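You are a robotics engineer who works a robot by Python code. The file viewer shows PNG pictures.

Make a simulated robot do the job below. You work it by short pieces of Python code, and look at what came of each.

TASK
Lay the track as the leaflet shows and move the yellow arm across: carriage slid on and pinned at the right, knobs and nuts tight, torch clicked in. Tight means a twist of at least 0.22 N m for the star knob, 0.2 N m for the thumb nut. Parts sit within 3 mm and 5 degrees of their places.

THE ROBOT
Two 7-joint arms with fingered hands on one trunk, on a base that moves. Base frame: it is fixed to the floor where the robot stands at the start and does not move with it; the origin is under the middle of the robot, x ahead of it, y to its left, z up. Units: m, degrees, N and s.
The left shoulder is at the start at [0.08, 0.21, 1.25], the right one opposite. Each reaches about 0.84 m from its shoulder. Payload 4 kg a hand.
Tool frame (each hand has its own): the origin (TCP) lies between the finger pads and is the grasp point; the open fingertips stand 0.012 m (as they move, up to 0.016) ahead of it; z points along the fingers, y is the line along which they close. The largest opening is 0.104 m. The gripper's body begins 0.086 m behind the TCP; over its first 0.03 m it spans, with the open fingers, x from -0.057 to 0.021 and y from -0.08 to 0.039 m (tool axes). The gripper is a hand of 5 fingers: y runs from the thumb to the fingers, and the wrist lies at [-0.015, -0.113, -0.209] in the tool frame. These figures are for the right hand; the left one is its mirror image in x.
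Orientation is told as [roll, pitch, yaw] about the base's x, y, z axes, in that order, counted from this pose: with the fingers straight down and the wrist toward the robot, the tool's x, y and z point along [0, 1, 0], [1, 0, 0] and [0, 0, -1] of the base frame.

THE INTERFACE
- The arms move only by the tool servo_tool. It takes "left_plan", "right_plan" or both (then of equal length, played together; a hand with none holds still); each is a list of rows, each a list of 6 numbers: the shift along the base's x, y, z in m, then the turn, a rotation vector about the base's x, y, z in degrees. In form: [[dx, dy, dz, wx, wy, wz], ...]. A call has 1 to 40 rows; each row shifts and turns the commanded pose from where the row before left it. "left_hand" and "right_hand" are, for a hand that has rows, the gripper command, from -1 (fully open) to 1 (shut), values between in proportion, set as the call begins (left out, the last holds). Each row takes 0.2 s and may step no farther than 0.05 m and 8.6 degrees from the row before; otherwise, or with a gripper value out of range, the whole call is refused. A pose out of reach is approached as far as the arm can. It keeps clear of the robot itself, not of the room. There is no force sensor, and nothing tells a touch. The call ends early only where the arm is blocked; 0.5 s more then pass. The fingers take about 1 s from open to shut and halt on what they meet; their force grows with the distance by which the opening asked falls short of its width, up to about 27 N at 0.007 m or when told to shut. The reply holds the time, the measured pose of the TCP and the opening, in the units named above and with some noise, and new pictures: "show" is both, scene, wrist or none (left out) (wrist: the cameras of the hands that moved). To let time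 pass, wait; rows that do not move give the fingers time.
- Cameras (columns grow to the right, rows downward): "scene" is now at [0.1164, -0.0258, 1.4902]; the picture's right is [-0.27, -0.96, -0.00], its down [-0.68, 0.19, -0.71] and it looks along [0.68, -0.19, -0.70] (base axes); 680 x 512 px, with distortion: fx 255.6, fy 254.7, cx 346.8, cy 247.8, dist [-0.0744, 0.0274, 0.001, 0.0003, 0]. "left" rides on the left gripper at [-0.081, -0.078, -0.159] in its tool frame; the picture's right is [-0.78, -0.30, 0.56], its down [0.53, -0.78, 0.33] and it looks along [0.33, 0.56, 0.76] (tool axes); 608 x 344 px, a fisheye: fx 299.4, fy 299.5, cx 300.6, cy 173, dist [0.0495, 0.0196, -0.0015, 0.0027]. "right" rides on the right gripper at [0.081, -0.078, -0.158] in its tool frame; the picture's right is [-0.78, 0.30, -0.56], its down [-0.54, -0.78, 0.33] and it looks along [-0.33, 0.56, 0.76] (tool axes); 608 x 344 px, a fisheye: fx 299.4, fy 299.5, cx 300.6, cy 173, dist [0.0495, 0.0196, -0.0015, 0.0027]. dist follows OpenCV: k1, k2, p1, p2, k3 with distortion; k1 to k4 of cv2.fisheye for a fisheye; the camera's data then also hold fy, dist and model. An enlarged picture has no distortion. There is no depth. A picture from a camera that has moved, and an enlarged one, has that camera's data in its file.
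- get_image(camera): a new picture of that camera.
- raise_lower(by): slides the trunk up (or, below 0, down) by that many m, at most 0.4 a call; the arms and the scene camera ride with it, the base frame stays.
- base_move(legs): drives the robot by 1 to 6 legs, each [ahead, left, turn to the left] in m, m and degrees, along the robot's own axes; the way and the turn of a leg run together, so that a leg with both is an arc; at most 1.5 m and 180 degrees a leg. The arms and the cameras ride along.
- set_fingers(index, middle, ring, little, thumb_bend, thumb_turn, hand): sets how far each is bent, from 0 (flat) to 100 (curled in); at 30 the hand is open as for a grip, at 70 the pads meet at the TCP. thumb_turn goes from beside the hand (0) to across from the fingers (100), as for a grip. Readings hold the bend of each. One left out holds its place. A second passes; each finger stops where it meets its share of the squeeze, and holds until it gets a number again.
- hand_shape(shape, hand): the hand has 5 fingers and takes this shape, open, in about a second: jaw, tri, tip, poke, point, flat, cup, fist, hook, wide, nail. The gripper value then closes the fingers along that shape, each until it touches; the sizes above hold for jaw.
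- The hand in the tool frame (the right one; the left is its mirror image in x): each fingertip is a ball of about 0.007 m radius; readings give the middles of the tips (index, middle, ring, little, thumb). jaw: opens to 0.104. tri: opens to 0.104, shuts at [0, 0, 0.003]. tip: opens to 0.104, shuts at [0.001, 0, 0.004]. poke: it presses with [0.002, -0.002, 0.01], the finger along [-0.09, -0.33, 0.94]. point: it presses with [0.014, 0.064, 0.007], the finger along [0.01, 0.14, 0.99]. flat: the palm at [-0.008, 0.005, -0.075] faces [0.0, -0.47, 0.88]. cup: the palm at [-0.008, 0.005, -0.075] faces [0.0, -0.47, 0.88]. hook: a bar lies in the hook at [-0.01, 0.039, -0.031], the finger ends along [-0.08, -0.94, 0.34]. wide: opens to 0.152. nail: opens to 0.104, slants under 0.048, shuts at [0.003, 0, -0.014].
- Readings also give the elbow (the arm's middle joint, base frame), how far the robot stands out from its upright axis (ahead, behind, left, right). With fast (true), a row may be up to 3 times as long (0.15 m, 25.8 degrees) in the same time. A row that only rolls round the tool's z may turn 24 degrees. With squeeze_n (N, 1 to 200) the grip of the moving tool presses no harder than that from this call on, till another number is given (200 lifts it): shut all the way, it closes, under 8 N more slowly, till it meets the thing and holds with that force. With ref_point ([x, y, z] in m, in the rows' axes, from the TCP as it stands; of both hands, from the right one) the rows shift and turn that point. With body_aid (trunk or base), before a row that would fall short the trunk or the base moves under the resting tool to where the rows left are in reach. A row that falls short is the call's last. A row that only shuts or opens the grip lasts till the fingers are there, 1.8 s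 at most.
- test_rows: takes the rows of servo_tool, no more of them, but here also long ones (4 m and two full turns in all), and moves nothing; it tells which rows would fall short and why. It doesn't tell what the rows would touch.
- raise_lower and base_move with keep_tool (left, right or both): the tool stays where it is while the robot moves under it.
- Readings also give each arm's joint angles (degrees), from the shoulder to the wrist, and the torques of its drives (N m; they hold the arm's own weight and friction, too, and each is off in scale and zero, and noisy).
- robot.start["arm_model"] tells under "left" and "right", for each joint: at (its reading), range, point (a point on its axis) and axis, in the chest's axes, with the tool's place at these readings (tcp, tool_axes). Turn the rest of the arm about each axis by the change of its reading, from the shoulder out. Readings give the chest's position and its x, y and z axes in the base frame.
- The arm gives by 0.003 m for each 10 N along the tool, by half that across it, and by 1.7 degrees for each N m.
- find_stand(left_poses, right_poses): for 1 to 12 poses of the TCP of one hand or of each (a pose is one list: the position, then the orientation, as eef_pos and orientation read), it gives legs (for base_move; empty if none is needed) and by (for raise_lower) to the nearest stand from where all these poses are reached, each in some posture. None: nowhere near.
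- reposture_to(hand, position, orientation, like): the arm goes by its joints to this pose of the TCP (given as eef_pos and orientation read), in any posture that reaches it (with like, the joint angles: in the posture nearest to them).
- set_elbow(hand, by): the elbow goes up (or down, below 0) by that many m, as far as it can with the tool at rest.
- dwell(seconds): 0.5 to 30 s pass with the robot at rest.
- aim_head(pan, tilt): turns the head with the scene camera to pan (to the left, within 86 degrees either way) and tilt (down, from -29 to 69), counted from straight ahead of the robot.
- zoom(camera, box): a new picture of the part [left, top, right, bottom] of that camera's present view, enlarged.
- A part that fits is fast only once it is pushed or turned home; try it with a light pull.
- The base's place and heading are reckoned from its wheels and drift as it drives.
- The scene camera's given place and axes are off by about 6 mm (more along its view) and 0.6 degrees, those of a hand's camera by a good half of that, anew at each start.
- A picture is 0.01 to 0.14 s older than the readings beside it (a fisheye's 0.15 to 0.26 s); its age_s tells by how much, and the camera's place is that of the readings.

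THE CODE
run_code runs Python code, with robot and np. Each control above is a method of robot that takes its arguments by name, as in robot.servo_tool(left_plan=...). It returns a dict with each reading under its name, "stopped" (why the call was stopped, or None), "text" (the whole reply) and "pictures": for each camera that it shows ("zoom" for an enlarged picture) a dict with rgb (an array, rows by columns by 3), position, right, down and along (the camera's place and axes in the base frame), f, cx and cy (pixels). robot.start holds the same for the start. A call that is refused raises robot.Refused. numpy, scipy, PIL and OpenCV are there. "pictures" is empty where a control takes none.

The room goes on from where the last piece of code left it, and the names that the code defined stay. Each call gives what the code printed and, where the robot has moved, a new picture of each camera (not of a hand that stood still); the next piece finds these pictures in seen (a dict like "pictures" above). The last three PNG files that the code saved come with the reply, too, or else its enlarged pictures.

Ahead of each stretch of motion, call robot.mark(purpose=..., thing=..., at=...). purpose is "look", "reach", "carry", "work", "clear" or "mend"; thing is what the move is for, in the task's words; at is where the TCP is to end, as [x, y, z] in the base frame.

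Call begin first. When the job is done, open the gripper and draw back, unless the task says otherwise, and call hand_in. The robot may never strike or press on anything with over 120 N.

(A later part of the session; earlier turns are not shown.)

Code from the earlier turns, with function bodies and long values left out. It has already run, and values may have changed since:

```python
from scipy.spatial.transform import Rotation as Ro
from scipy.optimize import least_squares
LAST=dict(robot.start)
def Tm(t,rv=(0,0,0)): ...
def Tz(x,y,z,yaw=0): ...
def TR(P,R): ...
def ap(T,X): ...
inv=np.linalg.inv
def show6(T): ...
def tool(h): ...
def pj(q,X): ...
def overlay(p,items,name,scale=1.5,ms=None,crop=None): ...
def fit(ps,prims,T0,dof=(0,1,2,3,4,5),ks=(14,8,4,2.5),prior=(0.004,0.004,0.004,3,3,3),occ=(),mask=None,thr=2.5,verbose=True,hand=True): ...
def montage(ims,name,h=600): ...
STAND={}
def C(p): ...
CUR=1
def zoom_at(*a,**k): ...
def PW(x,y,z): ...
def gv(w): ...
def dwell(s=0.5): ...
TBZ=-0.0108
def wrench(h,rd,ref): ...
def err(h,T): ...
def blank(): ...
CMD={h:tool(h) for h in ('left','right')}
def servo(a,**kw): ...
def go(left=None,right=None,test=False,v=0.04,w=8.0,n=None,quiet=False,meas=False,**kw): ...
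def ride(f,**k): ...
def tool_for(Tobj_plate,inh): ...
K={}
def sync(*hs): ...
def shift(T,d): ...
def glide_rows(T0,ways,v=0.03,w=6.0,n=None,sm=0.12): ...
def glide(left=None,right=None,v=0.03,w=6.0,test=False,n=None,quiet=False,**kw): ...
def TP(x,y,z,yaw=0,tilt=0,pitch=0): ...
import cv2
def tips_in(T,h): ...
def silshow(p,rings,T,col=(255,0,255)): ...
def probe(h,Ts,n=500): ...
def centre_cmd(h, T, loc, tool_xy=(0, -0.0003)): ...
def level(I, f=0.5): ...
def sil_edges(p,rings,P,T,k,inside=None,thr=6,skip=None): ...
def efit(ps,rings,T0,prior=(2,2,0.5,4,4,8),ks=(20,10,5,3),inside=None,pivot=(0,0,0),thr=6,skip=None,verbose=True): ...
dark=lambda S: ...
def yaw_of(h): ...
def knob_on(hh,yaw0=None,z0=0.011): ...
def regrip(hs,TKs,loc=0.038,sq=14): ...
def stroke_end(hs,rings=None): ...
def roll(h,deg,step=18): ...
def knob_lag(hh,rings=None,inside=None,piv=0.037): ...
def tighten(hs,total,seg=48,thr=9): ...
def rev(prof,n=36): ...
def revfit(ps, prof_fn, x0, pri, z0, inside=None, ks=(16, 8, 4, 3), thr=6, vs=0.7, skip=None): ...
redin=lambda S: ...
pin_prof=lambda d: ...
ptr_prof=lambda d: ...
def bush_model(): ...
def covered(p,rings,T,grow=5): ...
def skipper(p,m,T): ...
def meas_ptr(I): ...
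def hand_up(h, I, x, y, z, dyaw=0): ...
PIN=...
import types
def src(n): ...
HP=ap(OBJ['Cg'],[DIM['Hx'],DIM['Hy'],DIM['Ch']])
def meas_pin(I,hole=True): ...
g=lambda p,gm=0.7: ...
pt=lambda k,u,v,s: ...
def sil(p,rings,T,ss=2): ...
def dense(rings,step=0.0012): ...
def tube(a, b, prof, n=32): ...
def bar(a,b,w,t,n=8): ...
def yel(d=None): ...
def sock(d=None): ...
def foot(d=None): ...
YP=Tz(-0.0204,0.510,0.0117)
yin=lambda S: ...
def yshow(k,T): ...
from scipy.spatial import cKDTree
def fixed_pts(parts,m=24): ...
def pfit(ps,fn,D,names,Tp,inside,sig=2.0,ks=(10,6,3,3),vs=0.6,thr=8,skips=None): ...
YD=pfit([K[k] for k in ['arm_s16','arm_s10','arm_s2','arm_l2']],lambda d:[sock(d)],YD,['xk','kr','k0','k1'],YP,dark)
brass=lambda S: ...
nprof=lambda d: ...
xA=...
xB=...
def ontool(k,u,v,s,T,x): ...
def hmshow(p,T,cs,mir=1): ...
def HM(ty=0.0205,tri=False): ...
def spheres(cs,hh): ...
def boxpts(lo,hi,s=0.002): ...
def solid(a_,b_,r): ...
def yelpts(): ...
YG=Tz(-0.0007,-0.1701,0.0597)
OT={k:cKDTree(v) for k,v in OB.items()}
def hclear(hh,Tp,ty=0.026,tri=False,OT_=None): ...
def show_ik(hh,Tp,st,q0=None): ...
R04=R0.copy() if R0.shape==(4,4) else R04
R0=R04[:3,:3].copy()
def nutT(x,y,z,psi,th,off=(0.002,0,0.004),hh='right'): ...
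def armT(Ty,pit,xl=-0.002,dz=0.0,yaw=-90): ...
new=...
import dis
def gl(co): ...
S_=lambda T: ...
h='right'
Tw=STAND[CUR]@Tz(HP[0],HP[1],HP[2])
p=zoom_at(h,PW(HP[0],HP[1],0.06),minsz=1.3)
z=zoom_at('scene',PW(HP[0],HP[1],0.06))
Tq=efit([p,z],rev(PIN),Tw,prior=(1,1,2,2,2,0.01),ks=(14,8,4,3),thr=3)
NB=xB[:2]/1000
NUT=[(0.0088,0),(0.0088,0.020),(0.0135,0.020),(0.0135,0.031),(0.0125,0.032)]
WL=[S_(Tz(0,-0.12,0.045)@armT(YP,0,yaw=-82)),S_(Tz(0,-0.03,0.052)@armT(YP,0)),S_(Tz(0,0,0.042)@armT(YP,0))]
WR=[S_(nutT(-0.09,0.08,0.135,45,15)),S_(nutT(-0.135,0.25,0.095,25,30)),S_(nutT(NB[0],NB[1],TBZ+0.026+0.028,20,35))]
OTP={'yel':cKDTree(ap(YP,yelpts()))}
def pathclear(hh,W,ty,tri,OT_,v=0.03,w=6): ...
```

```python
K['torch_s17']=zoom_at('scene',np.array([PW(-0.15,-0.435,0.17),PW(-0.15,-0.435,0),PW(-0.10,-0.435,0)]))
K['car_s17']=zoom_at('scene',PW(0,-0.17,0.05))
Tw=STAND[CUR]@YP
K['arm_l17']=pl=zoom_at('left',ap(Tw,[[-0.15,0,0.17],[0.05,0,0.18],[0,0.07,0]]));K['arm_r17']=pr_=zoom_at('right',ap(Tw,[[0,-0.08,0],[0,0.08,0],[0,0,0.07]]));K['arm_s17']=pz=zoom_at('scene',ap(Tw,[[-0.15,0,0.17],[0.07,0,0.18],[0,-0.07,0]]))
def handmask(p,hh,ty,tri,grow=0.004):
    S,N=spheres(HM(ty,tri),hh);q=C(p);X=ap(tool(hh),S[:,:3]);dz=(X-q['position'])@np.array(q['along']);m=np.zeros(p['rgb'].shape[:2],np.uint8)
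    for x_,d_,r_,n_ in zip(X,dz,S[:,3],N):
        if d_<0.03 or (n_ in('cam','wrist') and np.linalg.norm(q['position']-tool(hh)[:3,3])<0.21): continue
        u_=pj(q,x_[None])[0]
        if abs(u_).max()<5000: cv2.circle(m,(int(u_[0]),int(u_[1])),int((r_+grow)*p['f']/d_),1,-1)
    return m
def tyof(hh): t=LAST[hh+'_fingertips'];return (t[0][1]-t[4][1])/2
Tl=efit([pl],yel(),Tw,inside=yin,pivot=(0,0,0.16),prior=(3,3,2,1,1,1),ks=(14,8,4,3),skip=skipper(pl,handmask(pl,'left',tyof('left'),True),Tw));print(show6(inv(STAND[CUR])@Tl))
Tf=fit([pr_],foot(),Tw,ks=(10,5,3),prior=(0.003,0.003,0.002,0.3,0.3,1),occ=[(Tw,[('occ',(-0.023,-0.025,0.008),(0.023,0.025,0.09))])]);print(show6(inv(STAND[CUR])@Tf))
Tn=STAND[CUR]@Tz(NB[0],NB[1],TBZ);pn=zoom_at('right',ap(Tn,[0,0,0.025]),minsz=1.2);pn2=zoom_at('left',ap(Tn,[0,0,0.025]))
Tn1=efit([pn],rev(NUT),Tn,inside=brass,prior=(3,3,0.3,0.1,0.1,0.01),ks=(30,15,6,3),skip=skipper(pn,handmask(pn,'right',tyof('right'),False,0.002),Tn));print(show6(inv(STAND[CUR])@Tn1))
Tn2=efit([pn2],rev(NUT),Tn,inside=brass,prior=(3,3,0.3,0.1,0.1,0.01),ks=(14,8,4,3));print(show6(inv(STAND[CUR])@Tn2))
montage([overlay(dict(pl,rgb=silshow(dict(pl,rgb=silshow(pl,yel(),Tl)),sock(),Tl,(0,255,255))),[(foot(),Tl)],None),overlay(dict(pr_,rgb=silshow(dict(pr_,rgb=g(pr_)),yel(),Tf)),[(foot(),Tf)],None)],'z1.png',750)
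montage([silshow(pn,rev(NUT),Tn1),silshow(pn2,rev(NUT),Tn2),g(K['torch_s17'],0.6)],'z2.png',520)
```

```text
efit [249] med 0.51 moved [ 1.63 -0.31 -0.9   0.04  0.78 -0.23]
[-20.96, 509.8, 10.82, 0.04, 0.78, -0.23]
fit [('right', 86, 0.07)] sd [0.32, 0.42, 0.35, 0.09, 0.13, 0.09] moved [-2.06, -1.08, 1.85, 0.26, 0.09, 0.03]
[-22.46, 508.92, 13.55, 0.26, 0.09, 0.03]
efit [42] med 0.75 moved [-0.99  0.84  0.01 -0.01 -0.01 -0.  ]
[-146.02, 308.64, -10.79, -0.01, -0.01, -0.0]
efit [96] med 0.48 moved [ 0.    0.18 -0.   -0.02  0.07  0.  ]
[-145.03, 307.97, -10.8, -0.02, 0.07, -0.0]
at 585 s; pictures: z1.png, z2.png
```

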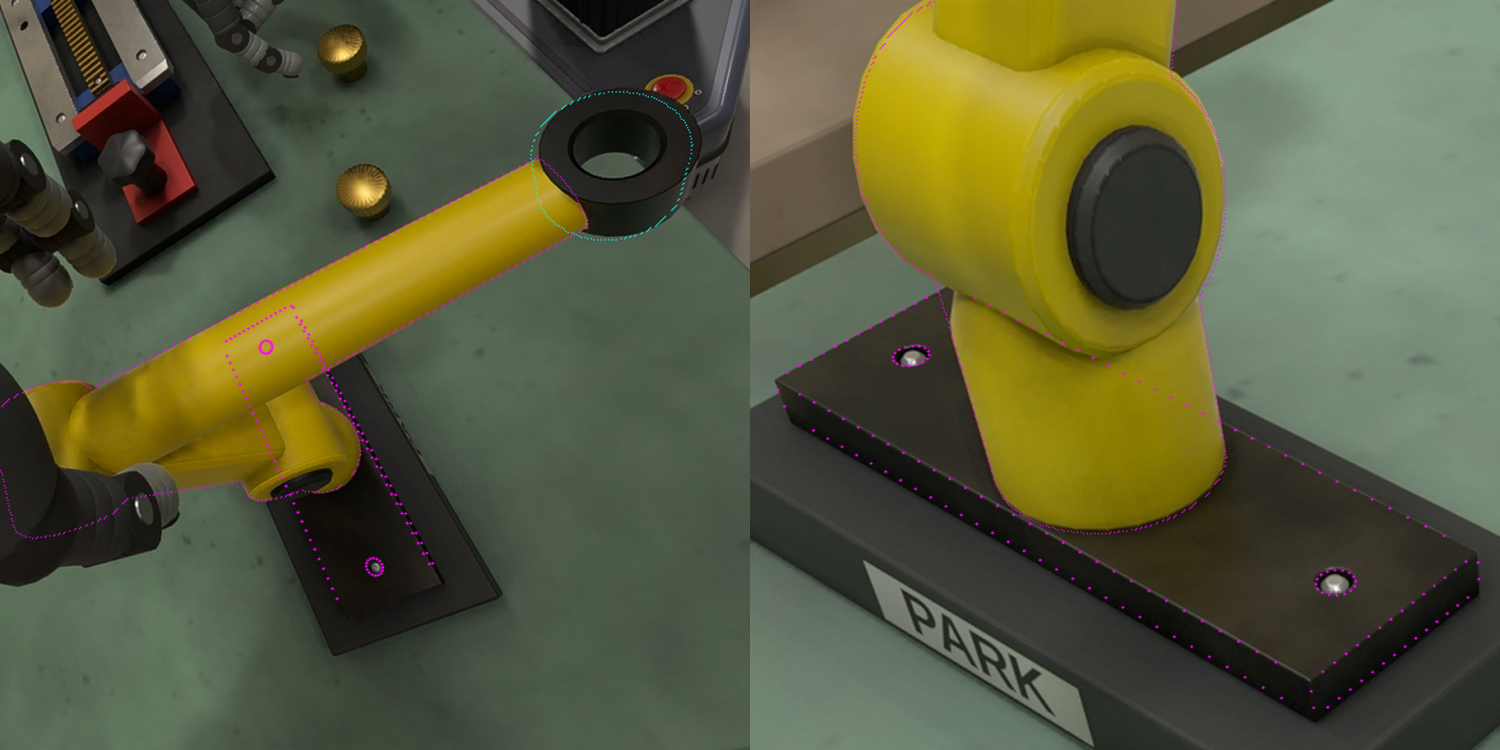

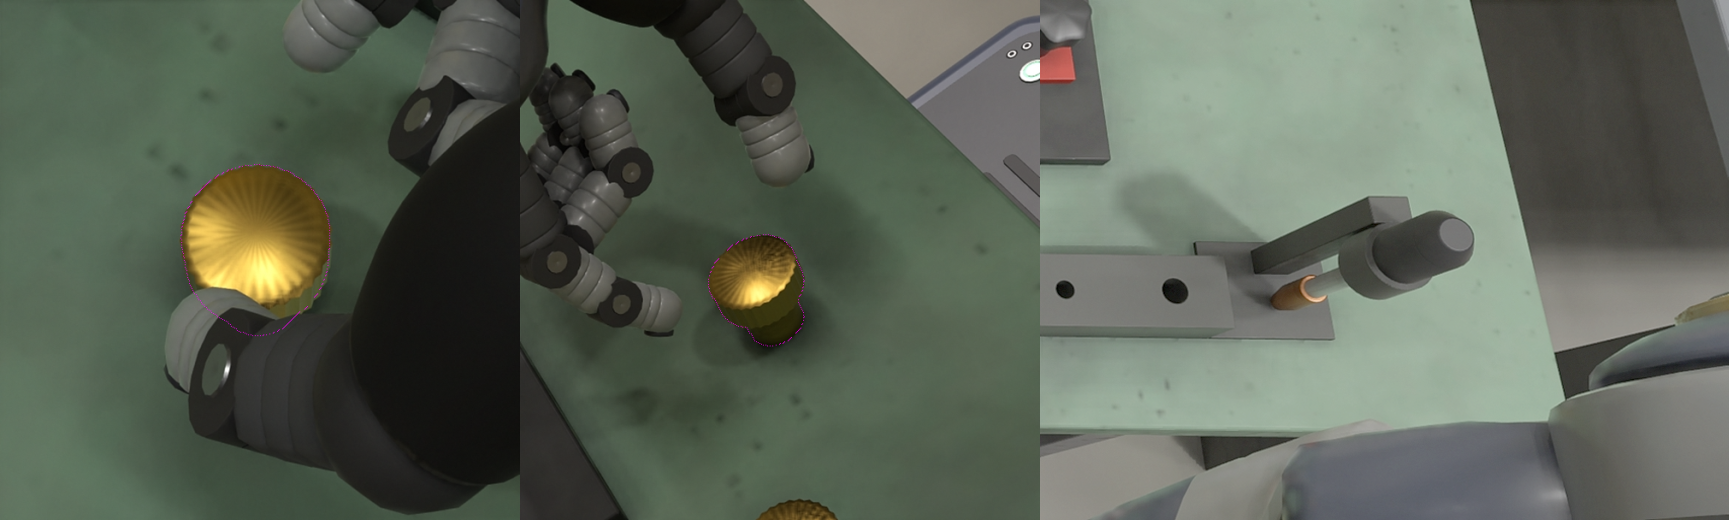

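```python
Tn=STAND[CUR]@Tz(-0.1457,0.3084,TBZ)
Tyw=STAND[CUR]@Tz(-0.0200,0.5098,0.0112)
GL=centre_cmd('left',Tyw,[-0.002,0,0.1654-0.002],(0,-0.0003));GR=centre_cmd('right',Tn,[0,0,0.026],(0,0))
robot.mark(purpose='reach',thing='yellow arm',at=GL[:3,3].tolist())
glide(left=GL,right=GR,v=0.011)
dwell();print(tips_in(Tyw,'left'),tips_in(Tn,'right')[[0,2]])
pl=zoom_at('left',ap(Tyw,[[-0.15,0,0.17],[0.03,0,0.17],[0,0.07,0]]));pn=zoom_at('right',ap(Tn,[0,0,0.025]),minsz=1.2);pn2=zoom_at('left',ap(Tn,[0,0,0.025]))
Tl=efit([pl],yel(),Tyw,inside=yin,pivot=(0,0,0.16),prior=(2,2,2,0.5,0.5,1),ks=(14,8,4,3),skip=skipper(pl,handmask(pl,'left',tyof('left'),True),Tyw));print(show6(inv(STAND[CUR])@Tl),tips_in(Tl,'left'))
Tn1=efit([pn],rev(NUT),Tn,inside=brass,prior=(3,3,0.3,0.1,0.1,0.01),ks=(15,6,3),skip=skipper(pn,handmask(pn,'right',tyof('right'),False,0.002),Tn));print(tips_in(Tn1,'right')[[0,2]])
montage([silshow(dict(pl,rgb=silshow(pl,yel(),Tl)),sock(),Tl,(0,255,255)),silshow(pn,rev(NUT),Tn1),pn2['rgb']],'z1.png',600)
```

```text
left 7 rows t 586.6 err [0.6, -1.73, 1.48, -0.0, -0.2, -0.2] w 0.0547 q [68.0, 78.1, -126.3, 36.1, -36.5, 83.4, 45.1] elbow [-0.226, 0.488, 0.551]
right 7 rows t 586.6 err [0.99, 0.0, -2.2, 0.03, -0.09, 0.2] w 0.0426 q [-91.2, 32.0, 58.9, 28.8, -66.1, -3.6, 81.9] elbow [-0.347, -0.061, 0.338]
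[[-11.1 -35.  164.7]
 [  7.5 -35.4 164.3]
 [ -1.3  36.4 165.2]] [[ 23.8  15.3  12.1]
 [-29.   -3.5  12.7]]
efit [270] med 0.51 moved [ 1.95 -0.36  0.87 -0.04  0.71 -0.36]
[-20.03, 509.33, 12.08, -0.04, 0.71, -0.36] [[-12.9 -34.7 163.7]
 [  5.7 -35.  163.5]
 [ -3.5  36.8 164.3]]
efit [63] med 0.66 moved [-0.46 -1.51 -0.22  0.02 -0.03  0.  ]
[[ 24.3  16.8  12.3]
 [-28.6  -2.   12.9]]
at 587 s; pictures: scene, right, left, z1.png
```

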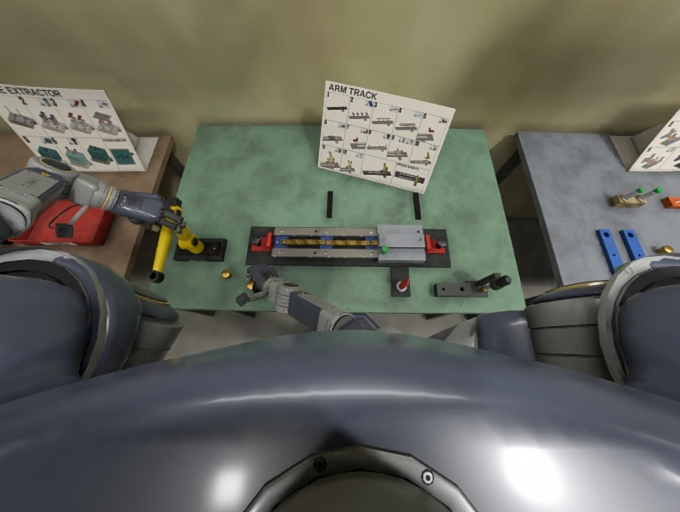

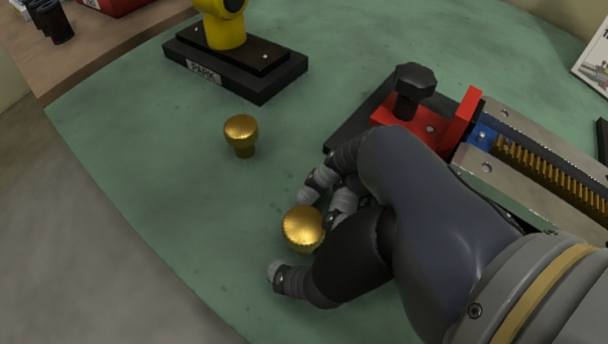

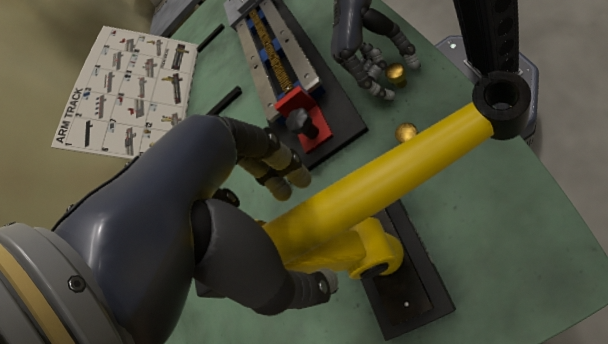

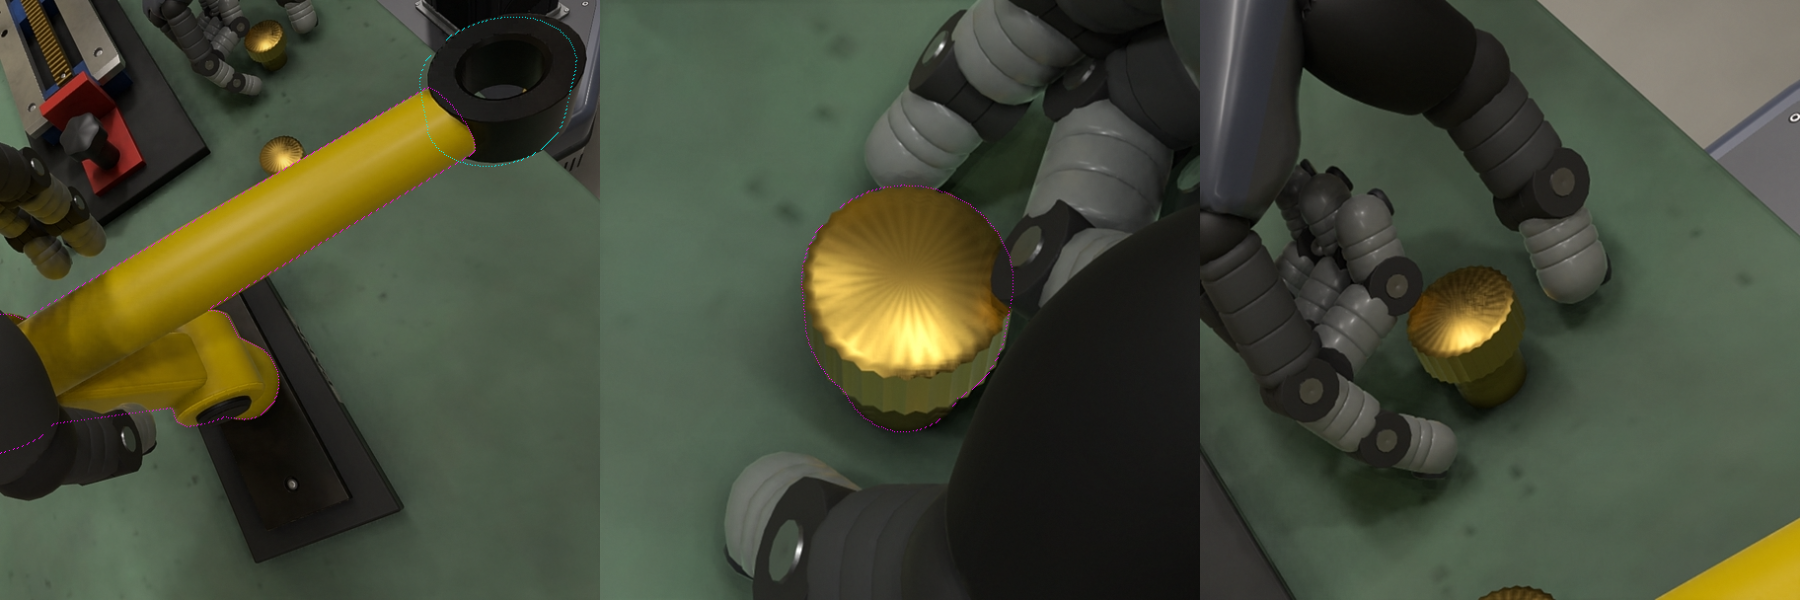

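```python
def centre2(hh,T,loc):
    t=np.array(LAST[hh+'_fingertips']);m=(t[0]+t[4])/2;m[1]=0
    d=ap(T,loc)-ap(tool(hh),m);G=CMD[hh].copy();G[:3,3]+=d;return G
Tn=STAND[CUR]@Tz(-0.1458,0.3077,TBZ)
GR=centre2('right',Tn,[0,0,0.0255])
robot.mark(purpose='reach',thing='thumb nut',at=GR[:3,3].tolist())
go(right=GR,v=0.006);dwell()
pn=zoom_at('right',ap(Tn,[0,0,0.025]),minsz=1.2);pn2=zoom_at('left',ap(Tn,[0,0,0.025]))
Tn1=efit([pn],rev(NUT),Tn,inside=brass,prior=(3,3,0.3,0.1,0.1,0.01),ks=(15,6,3),skip=skipper(pn,handmask(pn,'right',tyof('right'),False,0.002),Tn));print(tips_in(Tn1,'right')[[0,2]],tips_in(Tn1,'right')[[0,2]].mean(0))
montage([silshow(pn,rev(NUT),Tn1),pn2['rgb']],'z1.png',600)
```

```text
right t 588.1 err [1.43, -0.18, 0.77, 0.07, -0.19, 0.2] w 0.0426 q [-90.3, 26.4, 42.6, 36.6, -42.1, -9.9, 73.4] elbow [-0.337, -0.089, 0.327]
efit [64] med 0.79 moved [0.58 0.22 0.28 0.01 0.02 0.  ]
[[ 26.2   9.2  27.7]
 [-26.7  -9.6  28.3]] [-0.25 -0.2  28.  ]
at 589 s; pictures: scene, right, z1.png
```

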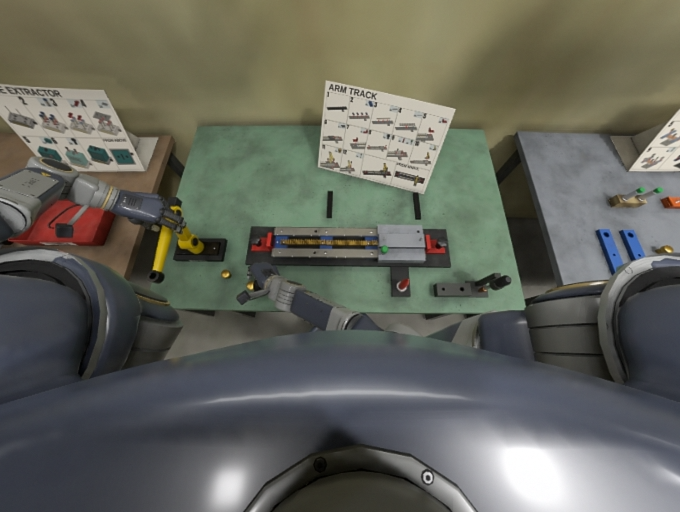

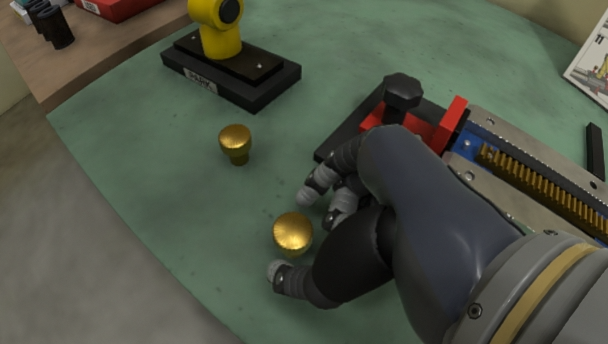

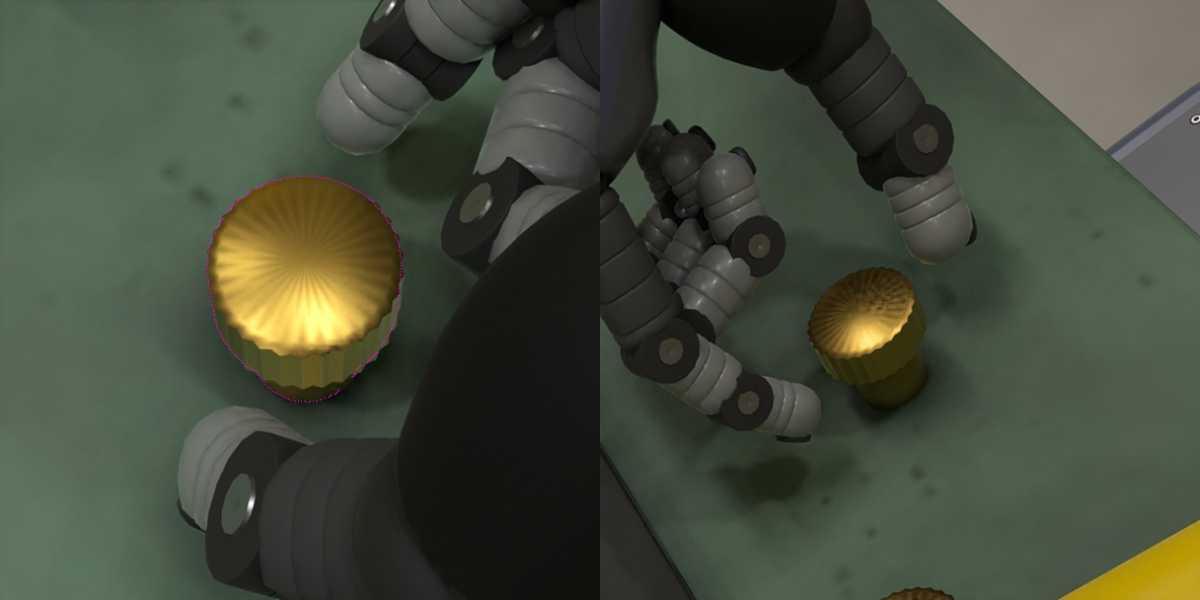

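```python
go(right=shift(CMD['right'],[0,0,-0.0032]),left=shift(CMD['left'],[0,-0.0005,-0.001]),v=0.003,quiet=True)
r=servo({'left_plan':[[0.]*6],'right_plan':[[0.]*6]},left_hand=1,right_hand=1,squeeze_n=14)
print(LAST['left_width'],LAST['right_width'],LAST['right_fingertips'],LAST['left_fingertips'],err('left',CMD['left']),err('right',CMD['right']))
pn=zoom_at('right',ap(Tn,[0,0,0.025]),minsz=1.2);pn2=zoom_at('left',ap(Tn,[0,0,0.025]))
Tn1=efit([pn],rev(NUT),Tn,inside=brass,prior=(3,3,0.3,3,3,0.01),pivot=(0,0,0.026),ks=(15,6,3),skip=skipper(pn,handmask(pn,'right',tyof('right'),False,0.002),Tn));print(tips_in(Tn1,'right')[[0,2]],tips_in(Tn1,'right')[[0,2]].mean(0))
pl=zoom_at('left',ap(Tyw,[[-0.15,0,0.17],[0.03,0,0.17],[0,0.07,0]]));pr_=zoom_at('right',ap(Tw,[[0,-0.08,0],[0,0.08,0],[0,0,0.04]]))
montage([silshow(pn,rev(NUT),Tn1),pn2['rgb'],g(pr_)],'z1.png',560)
```

```text
0.0211 0.0248 [[0.0008, 0.0184, 0.002], [-0.0088, -0.0039, -0.0552], [-0.0247, -0.006, -0.0637], [-0.0355, -0.0056, -0.0679], [-0.0001, -0.0176, 0.0028]] [[-0.0093, 0.0167, 0.004], [0.008, 0.0156, 0.0036], [0.0249, -0.0062, -0.0608], [0.0362, -0.0074, -0.067], [-0.0001, -0.0211, 0.0029]] [-0.97 -2.2   0.48 -0.1  -0.2  -0.2 ] [ 0.44  0.54 -0.53  0.03 -0.09  0.2 ]
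efit [36] med 1.01 moved [ 0.37  0.7  -0.04 -1.12 -2.06 -0.  ]
[[ 16.2   6.2  25.3]
 [-17.5  -6.5  25. ]] [-0.65 -0.15 25.15]
at 592 s; pictures: scene, right, left, z1.png
```

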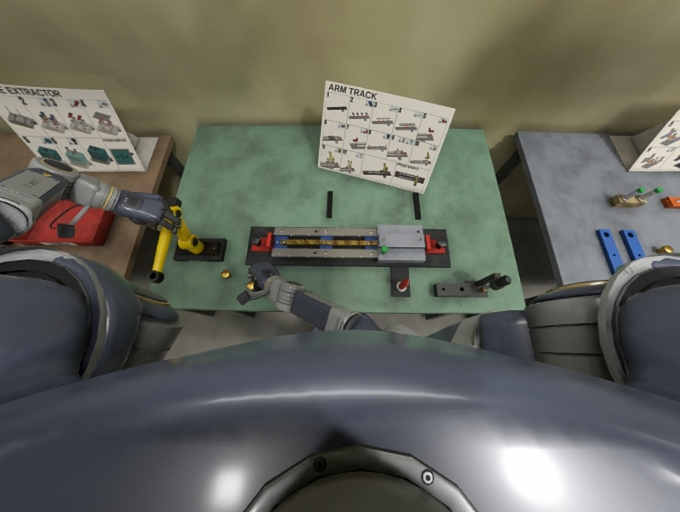

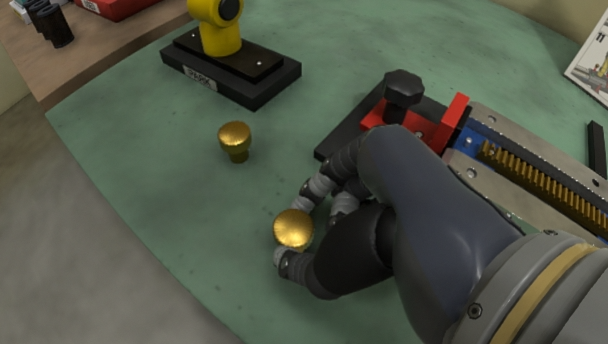

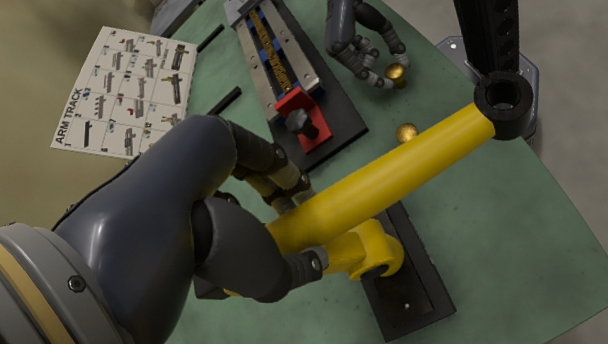

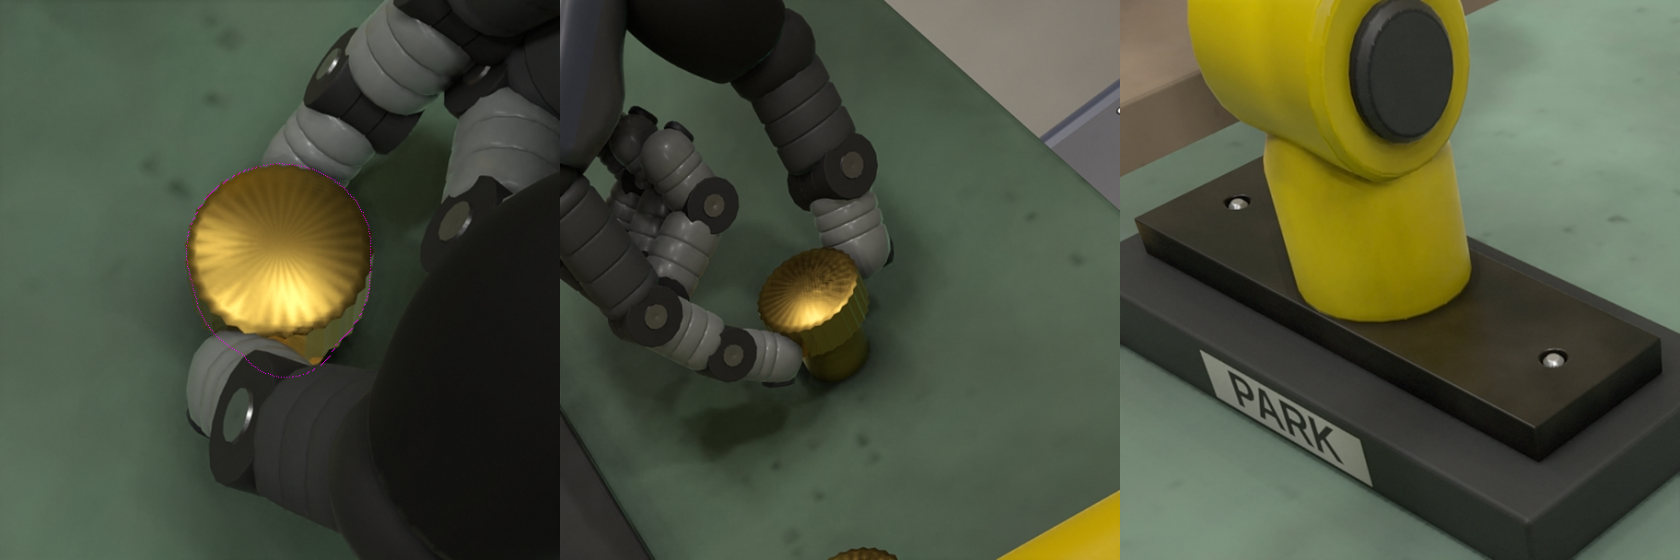

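```python
INR=inv(tool('right'))@TR(ap(Tn1,[0,0,0.026])-STAND[CUR][:3,2]*0.026,STAND[CUR][:3,:3])
IY=inv(tool('left'))@Tyw;refL=LAST
robot.mark(purpose='carry',thing='yellow arm',at=shift(CMD['left'],[0,0,0.02])[:3,3].tolist())
r=servo({'left_plan':[[0.]*6]*2+[[0,0,0.002,0,0,0],[0,0,0.003,0,0,0],[0,0,0.004,0,0,0],[0,0,0.005,0,0,0],[0,0,0.005,0,0,0],[0,0,0.003,0,0,0]]},left_hand=1,squeeze_n=200)
dwell();print(LAST['left_width'],LAST['left_fingertips'],err('left',CMD['left']),wrench('left',LAST,refL))
Tw=tool('left')@IY
pl=zoom_at('left',ap(Tw,[[-0.15,0,0.17],[0.03,0,0.17],[0,0.07,0]]));pr_=zoom_at('right',ap(Tw,[[0,-0.08,0],[0,0.08,0],[0,0,0.04]]));pz=zoom_at('scene',ap(Tw,[[-0.15,0,0.17],[0.07,0,0.18],[0,-0.07,0]]))
def yall(p,T):
    im=silshow(dict(p,rgb=g(p)),yel()+[sock()],T);return overlay(dict(p,rgb=im),[(foot(),T)],None)
montage([yall(pl,Tw),yall(pr_,Tw),yall(pz,Tw)],'z1.png',560)
```

```text
0.0178 [[-0.0071, 0.0159, 0.0038], [0.0084, 0.0162, 0.0037], [0.0262, -0.0056, -0.0653], [0.0372, -0.0061, -0.07], [-0.0003, -0.0197, 0.0028]] [-1.57 -1.99 -0.32 -0.   -0.1  -0.2 ] (array([-1.1437,  1.6161, -7.274 ]), array([0.43  , 0.0806, 0.0996]))
at 594 s; pictures: scene, left, z1.png
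```

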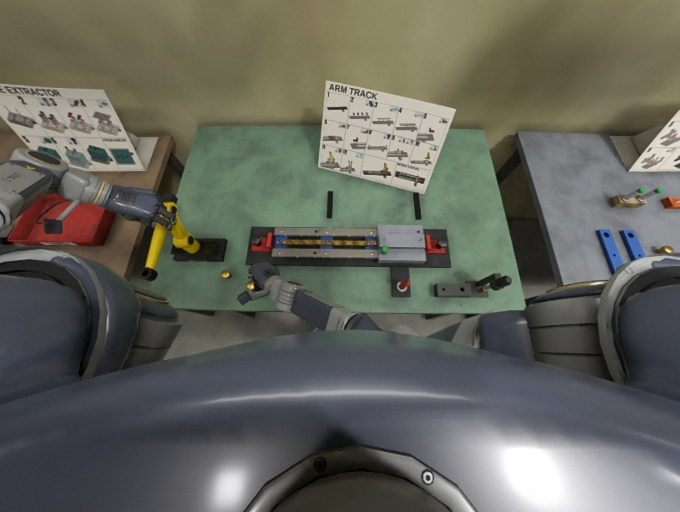

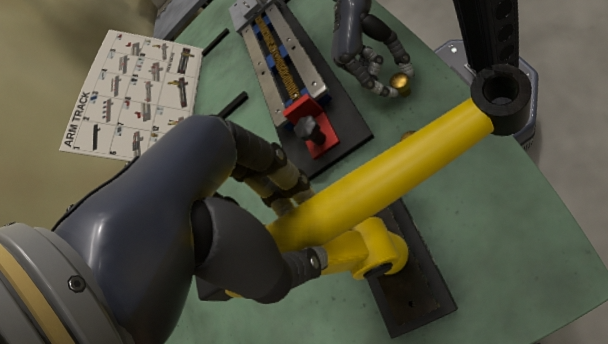

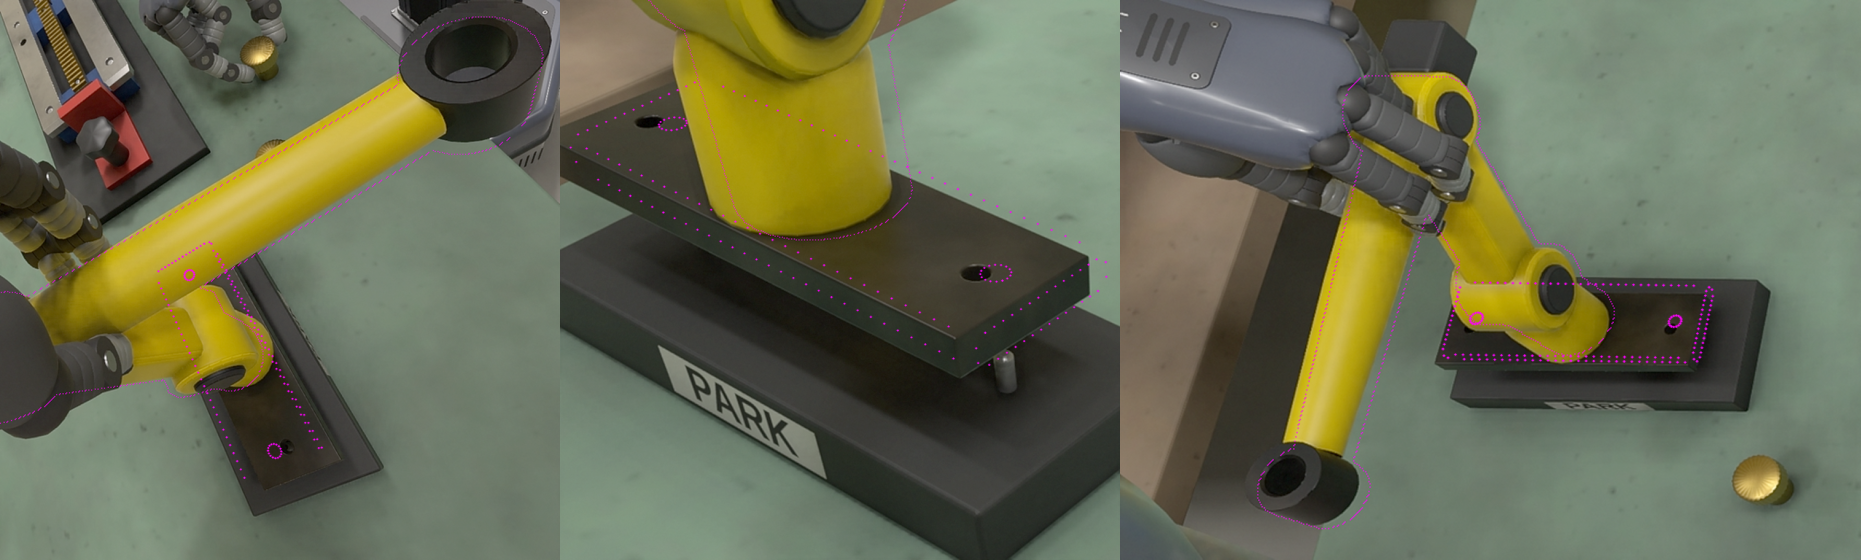

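```python
def footring(d=None):
    d=d or YD;cs=[(-1,-1),(1,-1),(1,1),(-1,1),(-1,-1)];q_=np.concatenate([np.linspace(p0,p1,n_,endpoint=False) for p0,p1,n_ in zip(cs[:-1],cs[1:],(14,44,14,44))])*[d['fw'],d['fl']]
    return [np.c_[q_,np.full(len(q_),z_)] for z_ in (0,d['ft'])]
def disc(x,y,z,r): return [R_+[x,y,0] for R_ in rev([(r,z),(r,z+0.0001)],24)]
def mfit(terms,T0,prior,pivot=(0,0,0),ks=(14,8,4,3),verbose=True):
    # terms: (picture, rings, inside, mask, weight, thr)
    pri=np.array(prior,float);x=np.zeros(6);pv=Tm(pivot);Tx=lambda x:T0@pv@Tm(x[:3]/1000,np.radians(x[3:]))@inv(pv)
    Ps=[dense(t[1]) for t in terms];Q=[C(t[0]) for t in terms]
    for k in ks:
        M=[]
        for t,P in zip(terms,Ps):
            m=t[3](Tx(x)) if callable(t[3]) else t[3]
            try: M.append(sil_edges(t[0],t[1],P,Tx(x),k,t[2],t[5],skipper(t[0],m,Tx(x)) if m is not None else None))
            except Exception: M.append((np.zeros((0,3)),0,0))
        rs=lambda x:[((pj(q,ap(Tx(x),X))-E)*V).sum(1) if len(X) else np.zeros(0) for q,(X,E,V) in zip(Q,M)]
        def f(x):
            c=max(k/5,0.6);return np.concatenate([np.sign(r)*np.sqrt(np.log1p((r/c)**2))*0.7*t[4] for r,t in zip(rs(x),terms)]+[x/pri])
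        x=least_squares(f,x,x_scale=pri).x
    if verbose: print('mfit',[(len(r),round(float(np.median(abs(r))),1)) for r in rs(x) if len(r)],'moved',x.round(2))
    return Tx(x)
def hmask(p):
    return np.maximum(handmask(p,'left',tyof('left'),LAST['left_shape']=='tri'),handmask(p,'right',tyof('right'),LAST['right_shape']=='tri'))
def yterms(p,wy=0.5,wf=1.0,holes=(-1,1),wh=2.0):
    hm=hmask(p);cov=lambda T:np.maximum(hm,covered(p,yel()+[sock()],T,4));t=[(p,yel(),yin,hm,wy,8),(p,[sock()],None,lambda T:np.maximum(hm,covered(p,yel(),T,4)),wy,6)]
    if wf: t+=[(p,footring(),dark,cov,wf,3)]
    return t+[(p,disc(0,s_*0.058,YD['ft'],0.0036),None,cov,wh,2) for s_ in holes]
T1=mfit(yterms(pl,wf=0,holes=())+yterms(pr_,wf=0,holes=())+yterms(pz,wf=0,holes=()),Tw,(2,2,2,3,3,3),(0,0,0.165),ks=(30,16,8))
T1=mfit(yterms(pl,wf=0)+yterms(pr_,wf=0,wy=0.2,wh=0.5)+yterms(pz,wf=0),T1,(2,2,2,3,3,3),(0,0,0.165),ks=(8,4,3))
print(show6(inv(STAND[CUR])@T1),show6(inv(Tw)@T1))
montage([yall(pl,T1),yall(pr_,T1),yall(pz,T1)],'z1.png',560)
```

```text
mfit [(234, 0.6), (54, 0.8), (108, 0.4), (277, 0.5), (46, 1.9)] moved [-0.68  0.6   2.49  0.03  1.91  0.08]
mfit [(232, 0.5), (55, 0.4), (14, 1.4), (99, 1.3), (24, 0.7), (12, 3.2), (258, 0.6), (45, 2.0), (12, 0.5)] moved [-0.31  0.6  -0.38 -0.46  0.18  0.35]
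[-27.89, 510.29, 34.65, -0.31, 2.19, 0.44] [-7.01, -0.02, 2.24, -0.41, 2.09, 0.43]
at 594 s; pictures: z1.png
```

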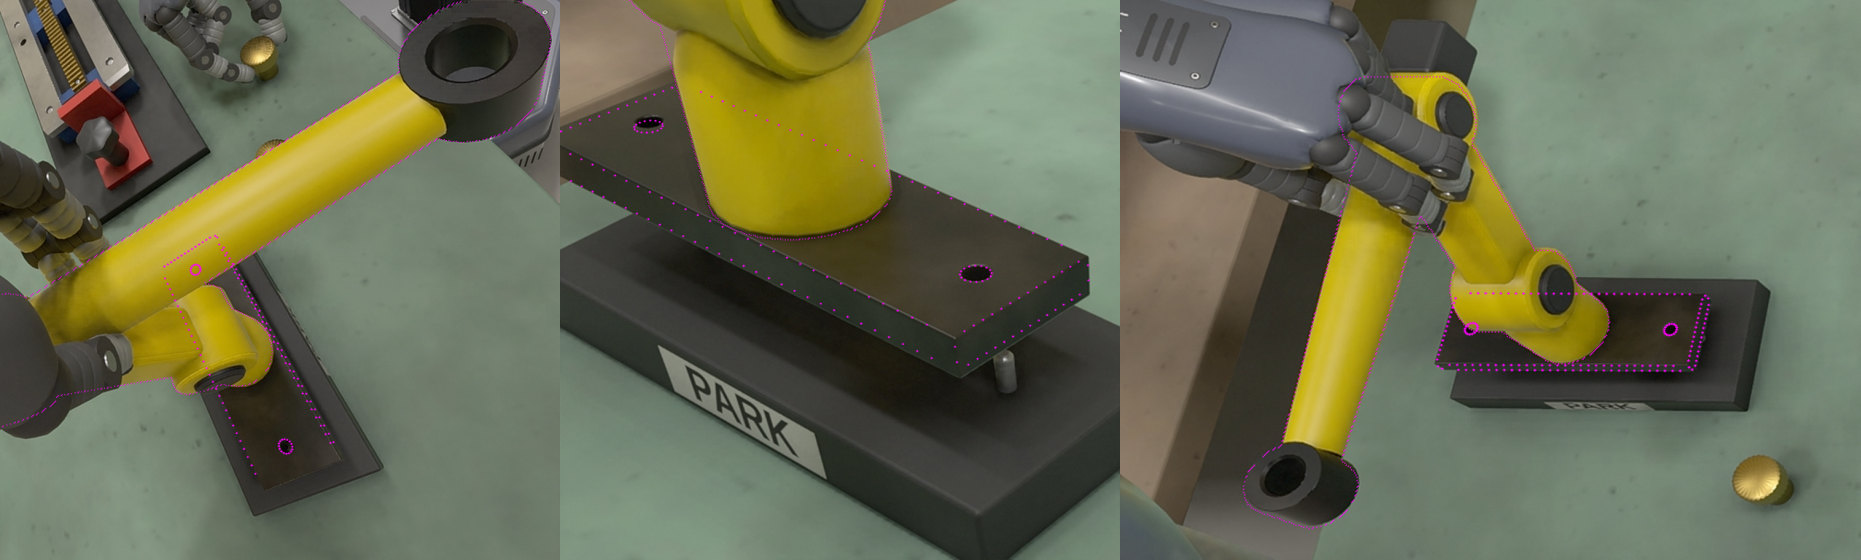

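```python
IY=inv(tool('left'))@T1
YGx,YGy=-0.0007,-0.1700
WL=[tool_for(Tz(-0.022,0.49,0.085,0),IY),tool_for(Tz(-0.012,0.36,0.108,0),IY),tool_for(Tz(-0.003,0.05,0.110,0),IY),tool_for(Tz(YGx,YGy+0.03,0.106,0),IY),tool_for(Tz(YGx,YGy,0.093,0),IY)]
WR=[S_(nutT(-0.14,0.285,0.085,20,35)),S_(nutT(-0.10,0.15,0.145,20,35)),S_(nutT(-0.03,-0.15,0.155,20,35)),S_(nutT(0.0,-0.31,0.148,20,35)),S_(nutT(0.0,-0.34,0.135,20,35))]
glide(left=WL,right=WR,v=0.03,w=6,test=True)
N=max(len(glide_rows(CMD[hh],W_,0.03,6,None)) for hh,W_ in(('left',WL),('right',WR)))
def poses(hh,W_,N,v=0.03,w=6):
    T=CMD[hh].copy();out=[]
    for r_ in glide_rows(CMD[hh],W_,v,w,N):
        T=TR(T[:3,3]+r_[:3],Ro.from_rotvec(r_[3:],degrees=True).as_matrix()@T[:3,:3]);out.append(inv(STAND[CUR])@T)
    return out
PL=poses('left',WL,N);PR=poses('right',WR,N);YPT=yelpts()[::3]
for i in range(0,N,3):
    Ty=PL[i]@IY;o={k:OT[k] for k in('pin','ptr','knob','torch','car')};o['yel']=cKDTree(ap(Ty,YPT))
    print(i,Ty[:3,3].round(3),PR[i][:3,3].round(3),hclear('right',PR[i],0.0185,False,o),round(min(OT[k].query(ap(Ty,YPT))[0].min() for k in('pin','ptr','knob'))*1000))
blank()
```

```text
28 rows: every row is in reach
left 
0 [-0.026  0.509  0.041] [-0.146  0.304  0.023] (np.float64(58.8), 'palm', 'knob') 114
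3 [-0.02   0.472  0.086] [-0.138  0.277  0.081] (np.float64(86.3), 'curl', 'knob') 83
6 [-0.014  0.389  0.103] [-0.116  0.206  0.121] (np.float64(101.1), 'tip', 'knob') 50
9 [-0.01   0.303  0.108] [-0.094  0.126  0.147] (np.float64(101.5), 'tip', 'yel') 55
12 [-0.008  0.216  0.109] [-0.074  0.041  0.151] (np.float64(95.3), 'tip', 'yel') 56
15 [-0.005  0.13   0.109] [-0.054 -0.045  0.154] (np.float64(68.8), 'curl', 'pin') 77
18 [-0.003  0.043  0.11 ] [-0.034 -0.13   0.156] (np.float64(65.8), 'ttip', 'pin') 76
21 [-0.002 -0.043  0.108] [-0.017 -0.216  0.154] (np.float64(89.8), 'tip', 'yel') 27
24 [-0.001 -0.129  0.104] [-0.002 -0.302  0.149] (np.float64(84.7), 'ttip', 'knob') 24
27 [-0.001 -0.17   0.093] [ 0.001 -0.344  0.137] (np.float64(76.4), 'tip', 'knob') 13
at 594 s; pictures: scene, z0.png
```

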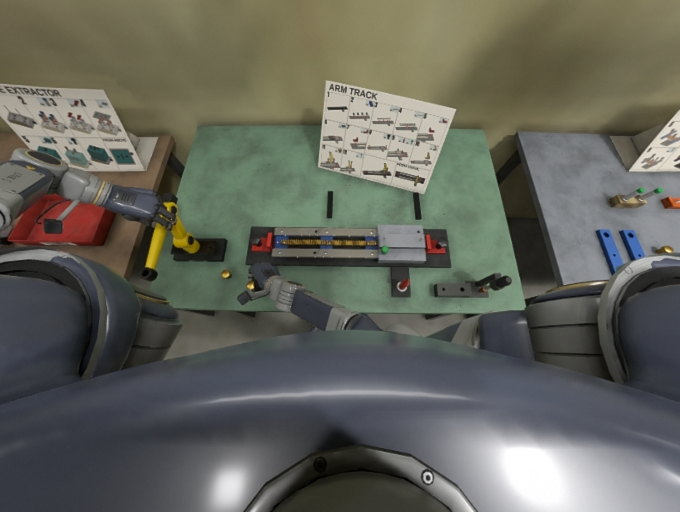

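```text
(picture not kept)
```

```python
robot.mark(purpose='carry',thing='yellow arm',at=WL[-1][:3,3].tolist())
if glide(left=WL,right=WR,v=0.025,w=6):
    dwell();Tw=tool('left')@IY
    def ypics(Tw):
        return [zoom_at('left',ap(Tw,[[-0.15,0,0.17],[0.03,0,0.17],[0,0.07,0]])),zoom_at('left',ap(Tw,[[-0.05,0.08,-0.02],[0.05,0.08,-0.02],[-0.05,0,-0.02]])),zoom_at('right',ap(Tw,[[-0.05,-0.08,-0.03],[0.05,-0.08,-0.03],[0,0.0,0.04]])),zoom_at('scene',ap(Tw,[[-0.15,0,0.17],[0.07,0,0.18],[0,-0.07,0],[0,0.07,0]]))]
    yp=ypics(Tw);print(show6(inv(STAND[CUR])@Tw),LAST['left_width'],LAST['right_width'])
    montage([yall(p_,Tw) for p_ in yp[:2]],'z1.png',700);montage([yall(p_,Tw) for p_ in yp[2:]],'z2.png',700)
```

```text
left 33 rows t 601.9 err [-1.4, -2.34, 1.11, 0.27, 0.08, -0.06] w 0.0163 q [-12.3, 100.6, -135.1, 77.6, -38.6, 15.7, 141.6] elbow [-0.037, 0.162, 0.671]
right 33 rows t 601.9 err [1.13, 0.07, 0.84, -0.0, 0.0, 0.2] w 0.0249 q [-92.2, -52.1, 79.2, 62.0, 114.1, -61.0, -50.0] elbow [-0.335, -0.452, 0.419]
[-2.41, -171.92, 94.02, 0.27, 0.08, -0.06] 0.0163 0.0249
at 602 s; pictures: scene, right, left, z1.png, z2.png
```

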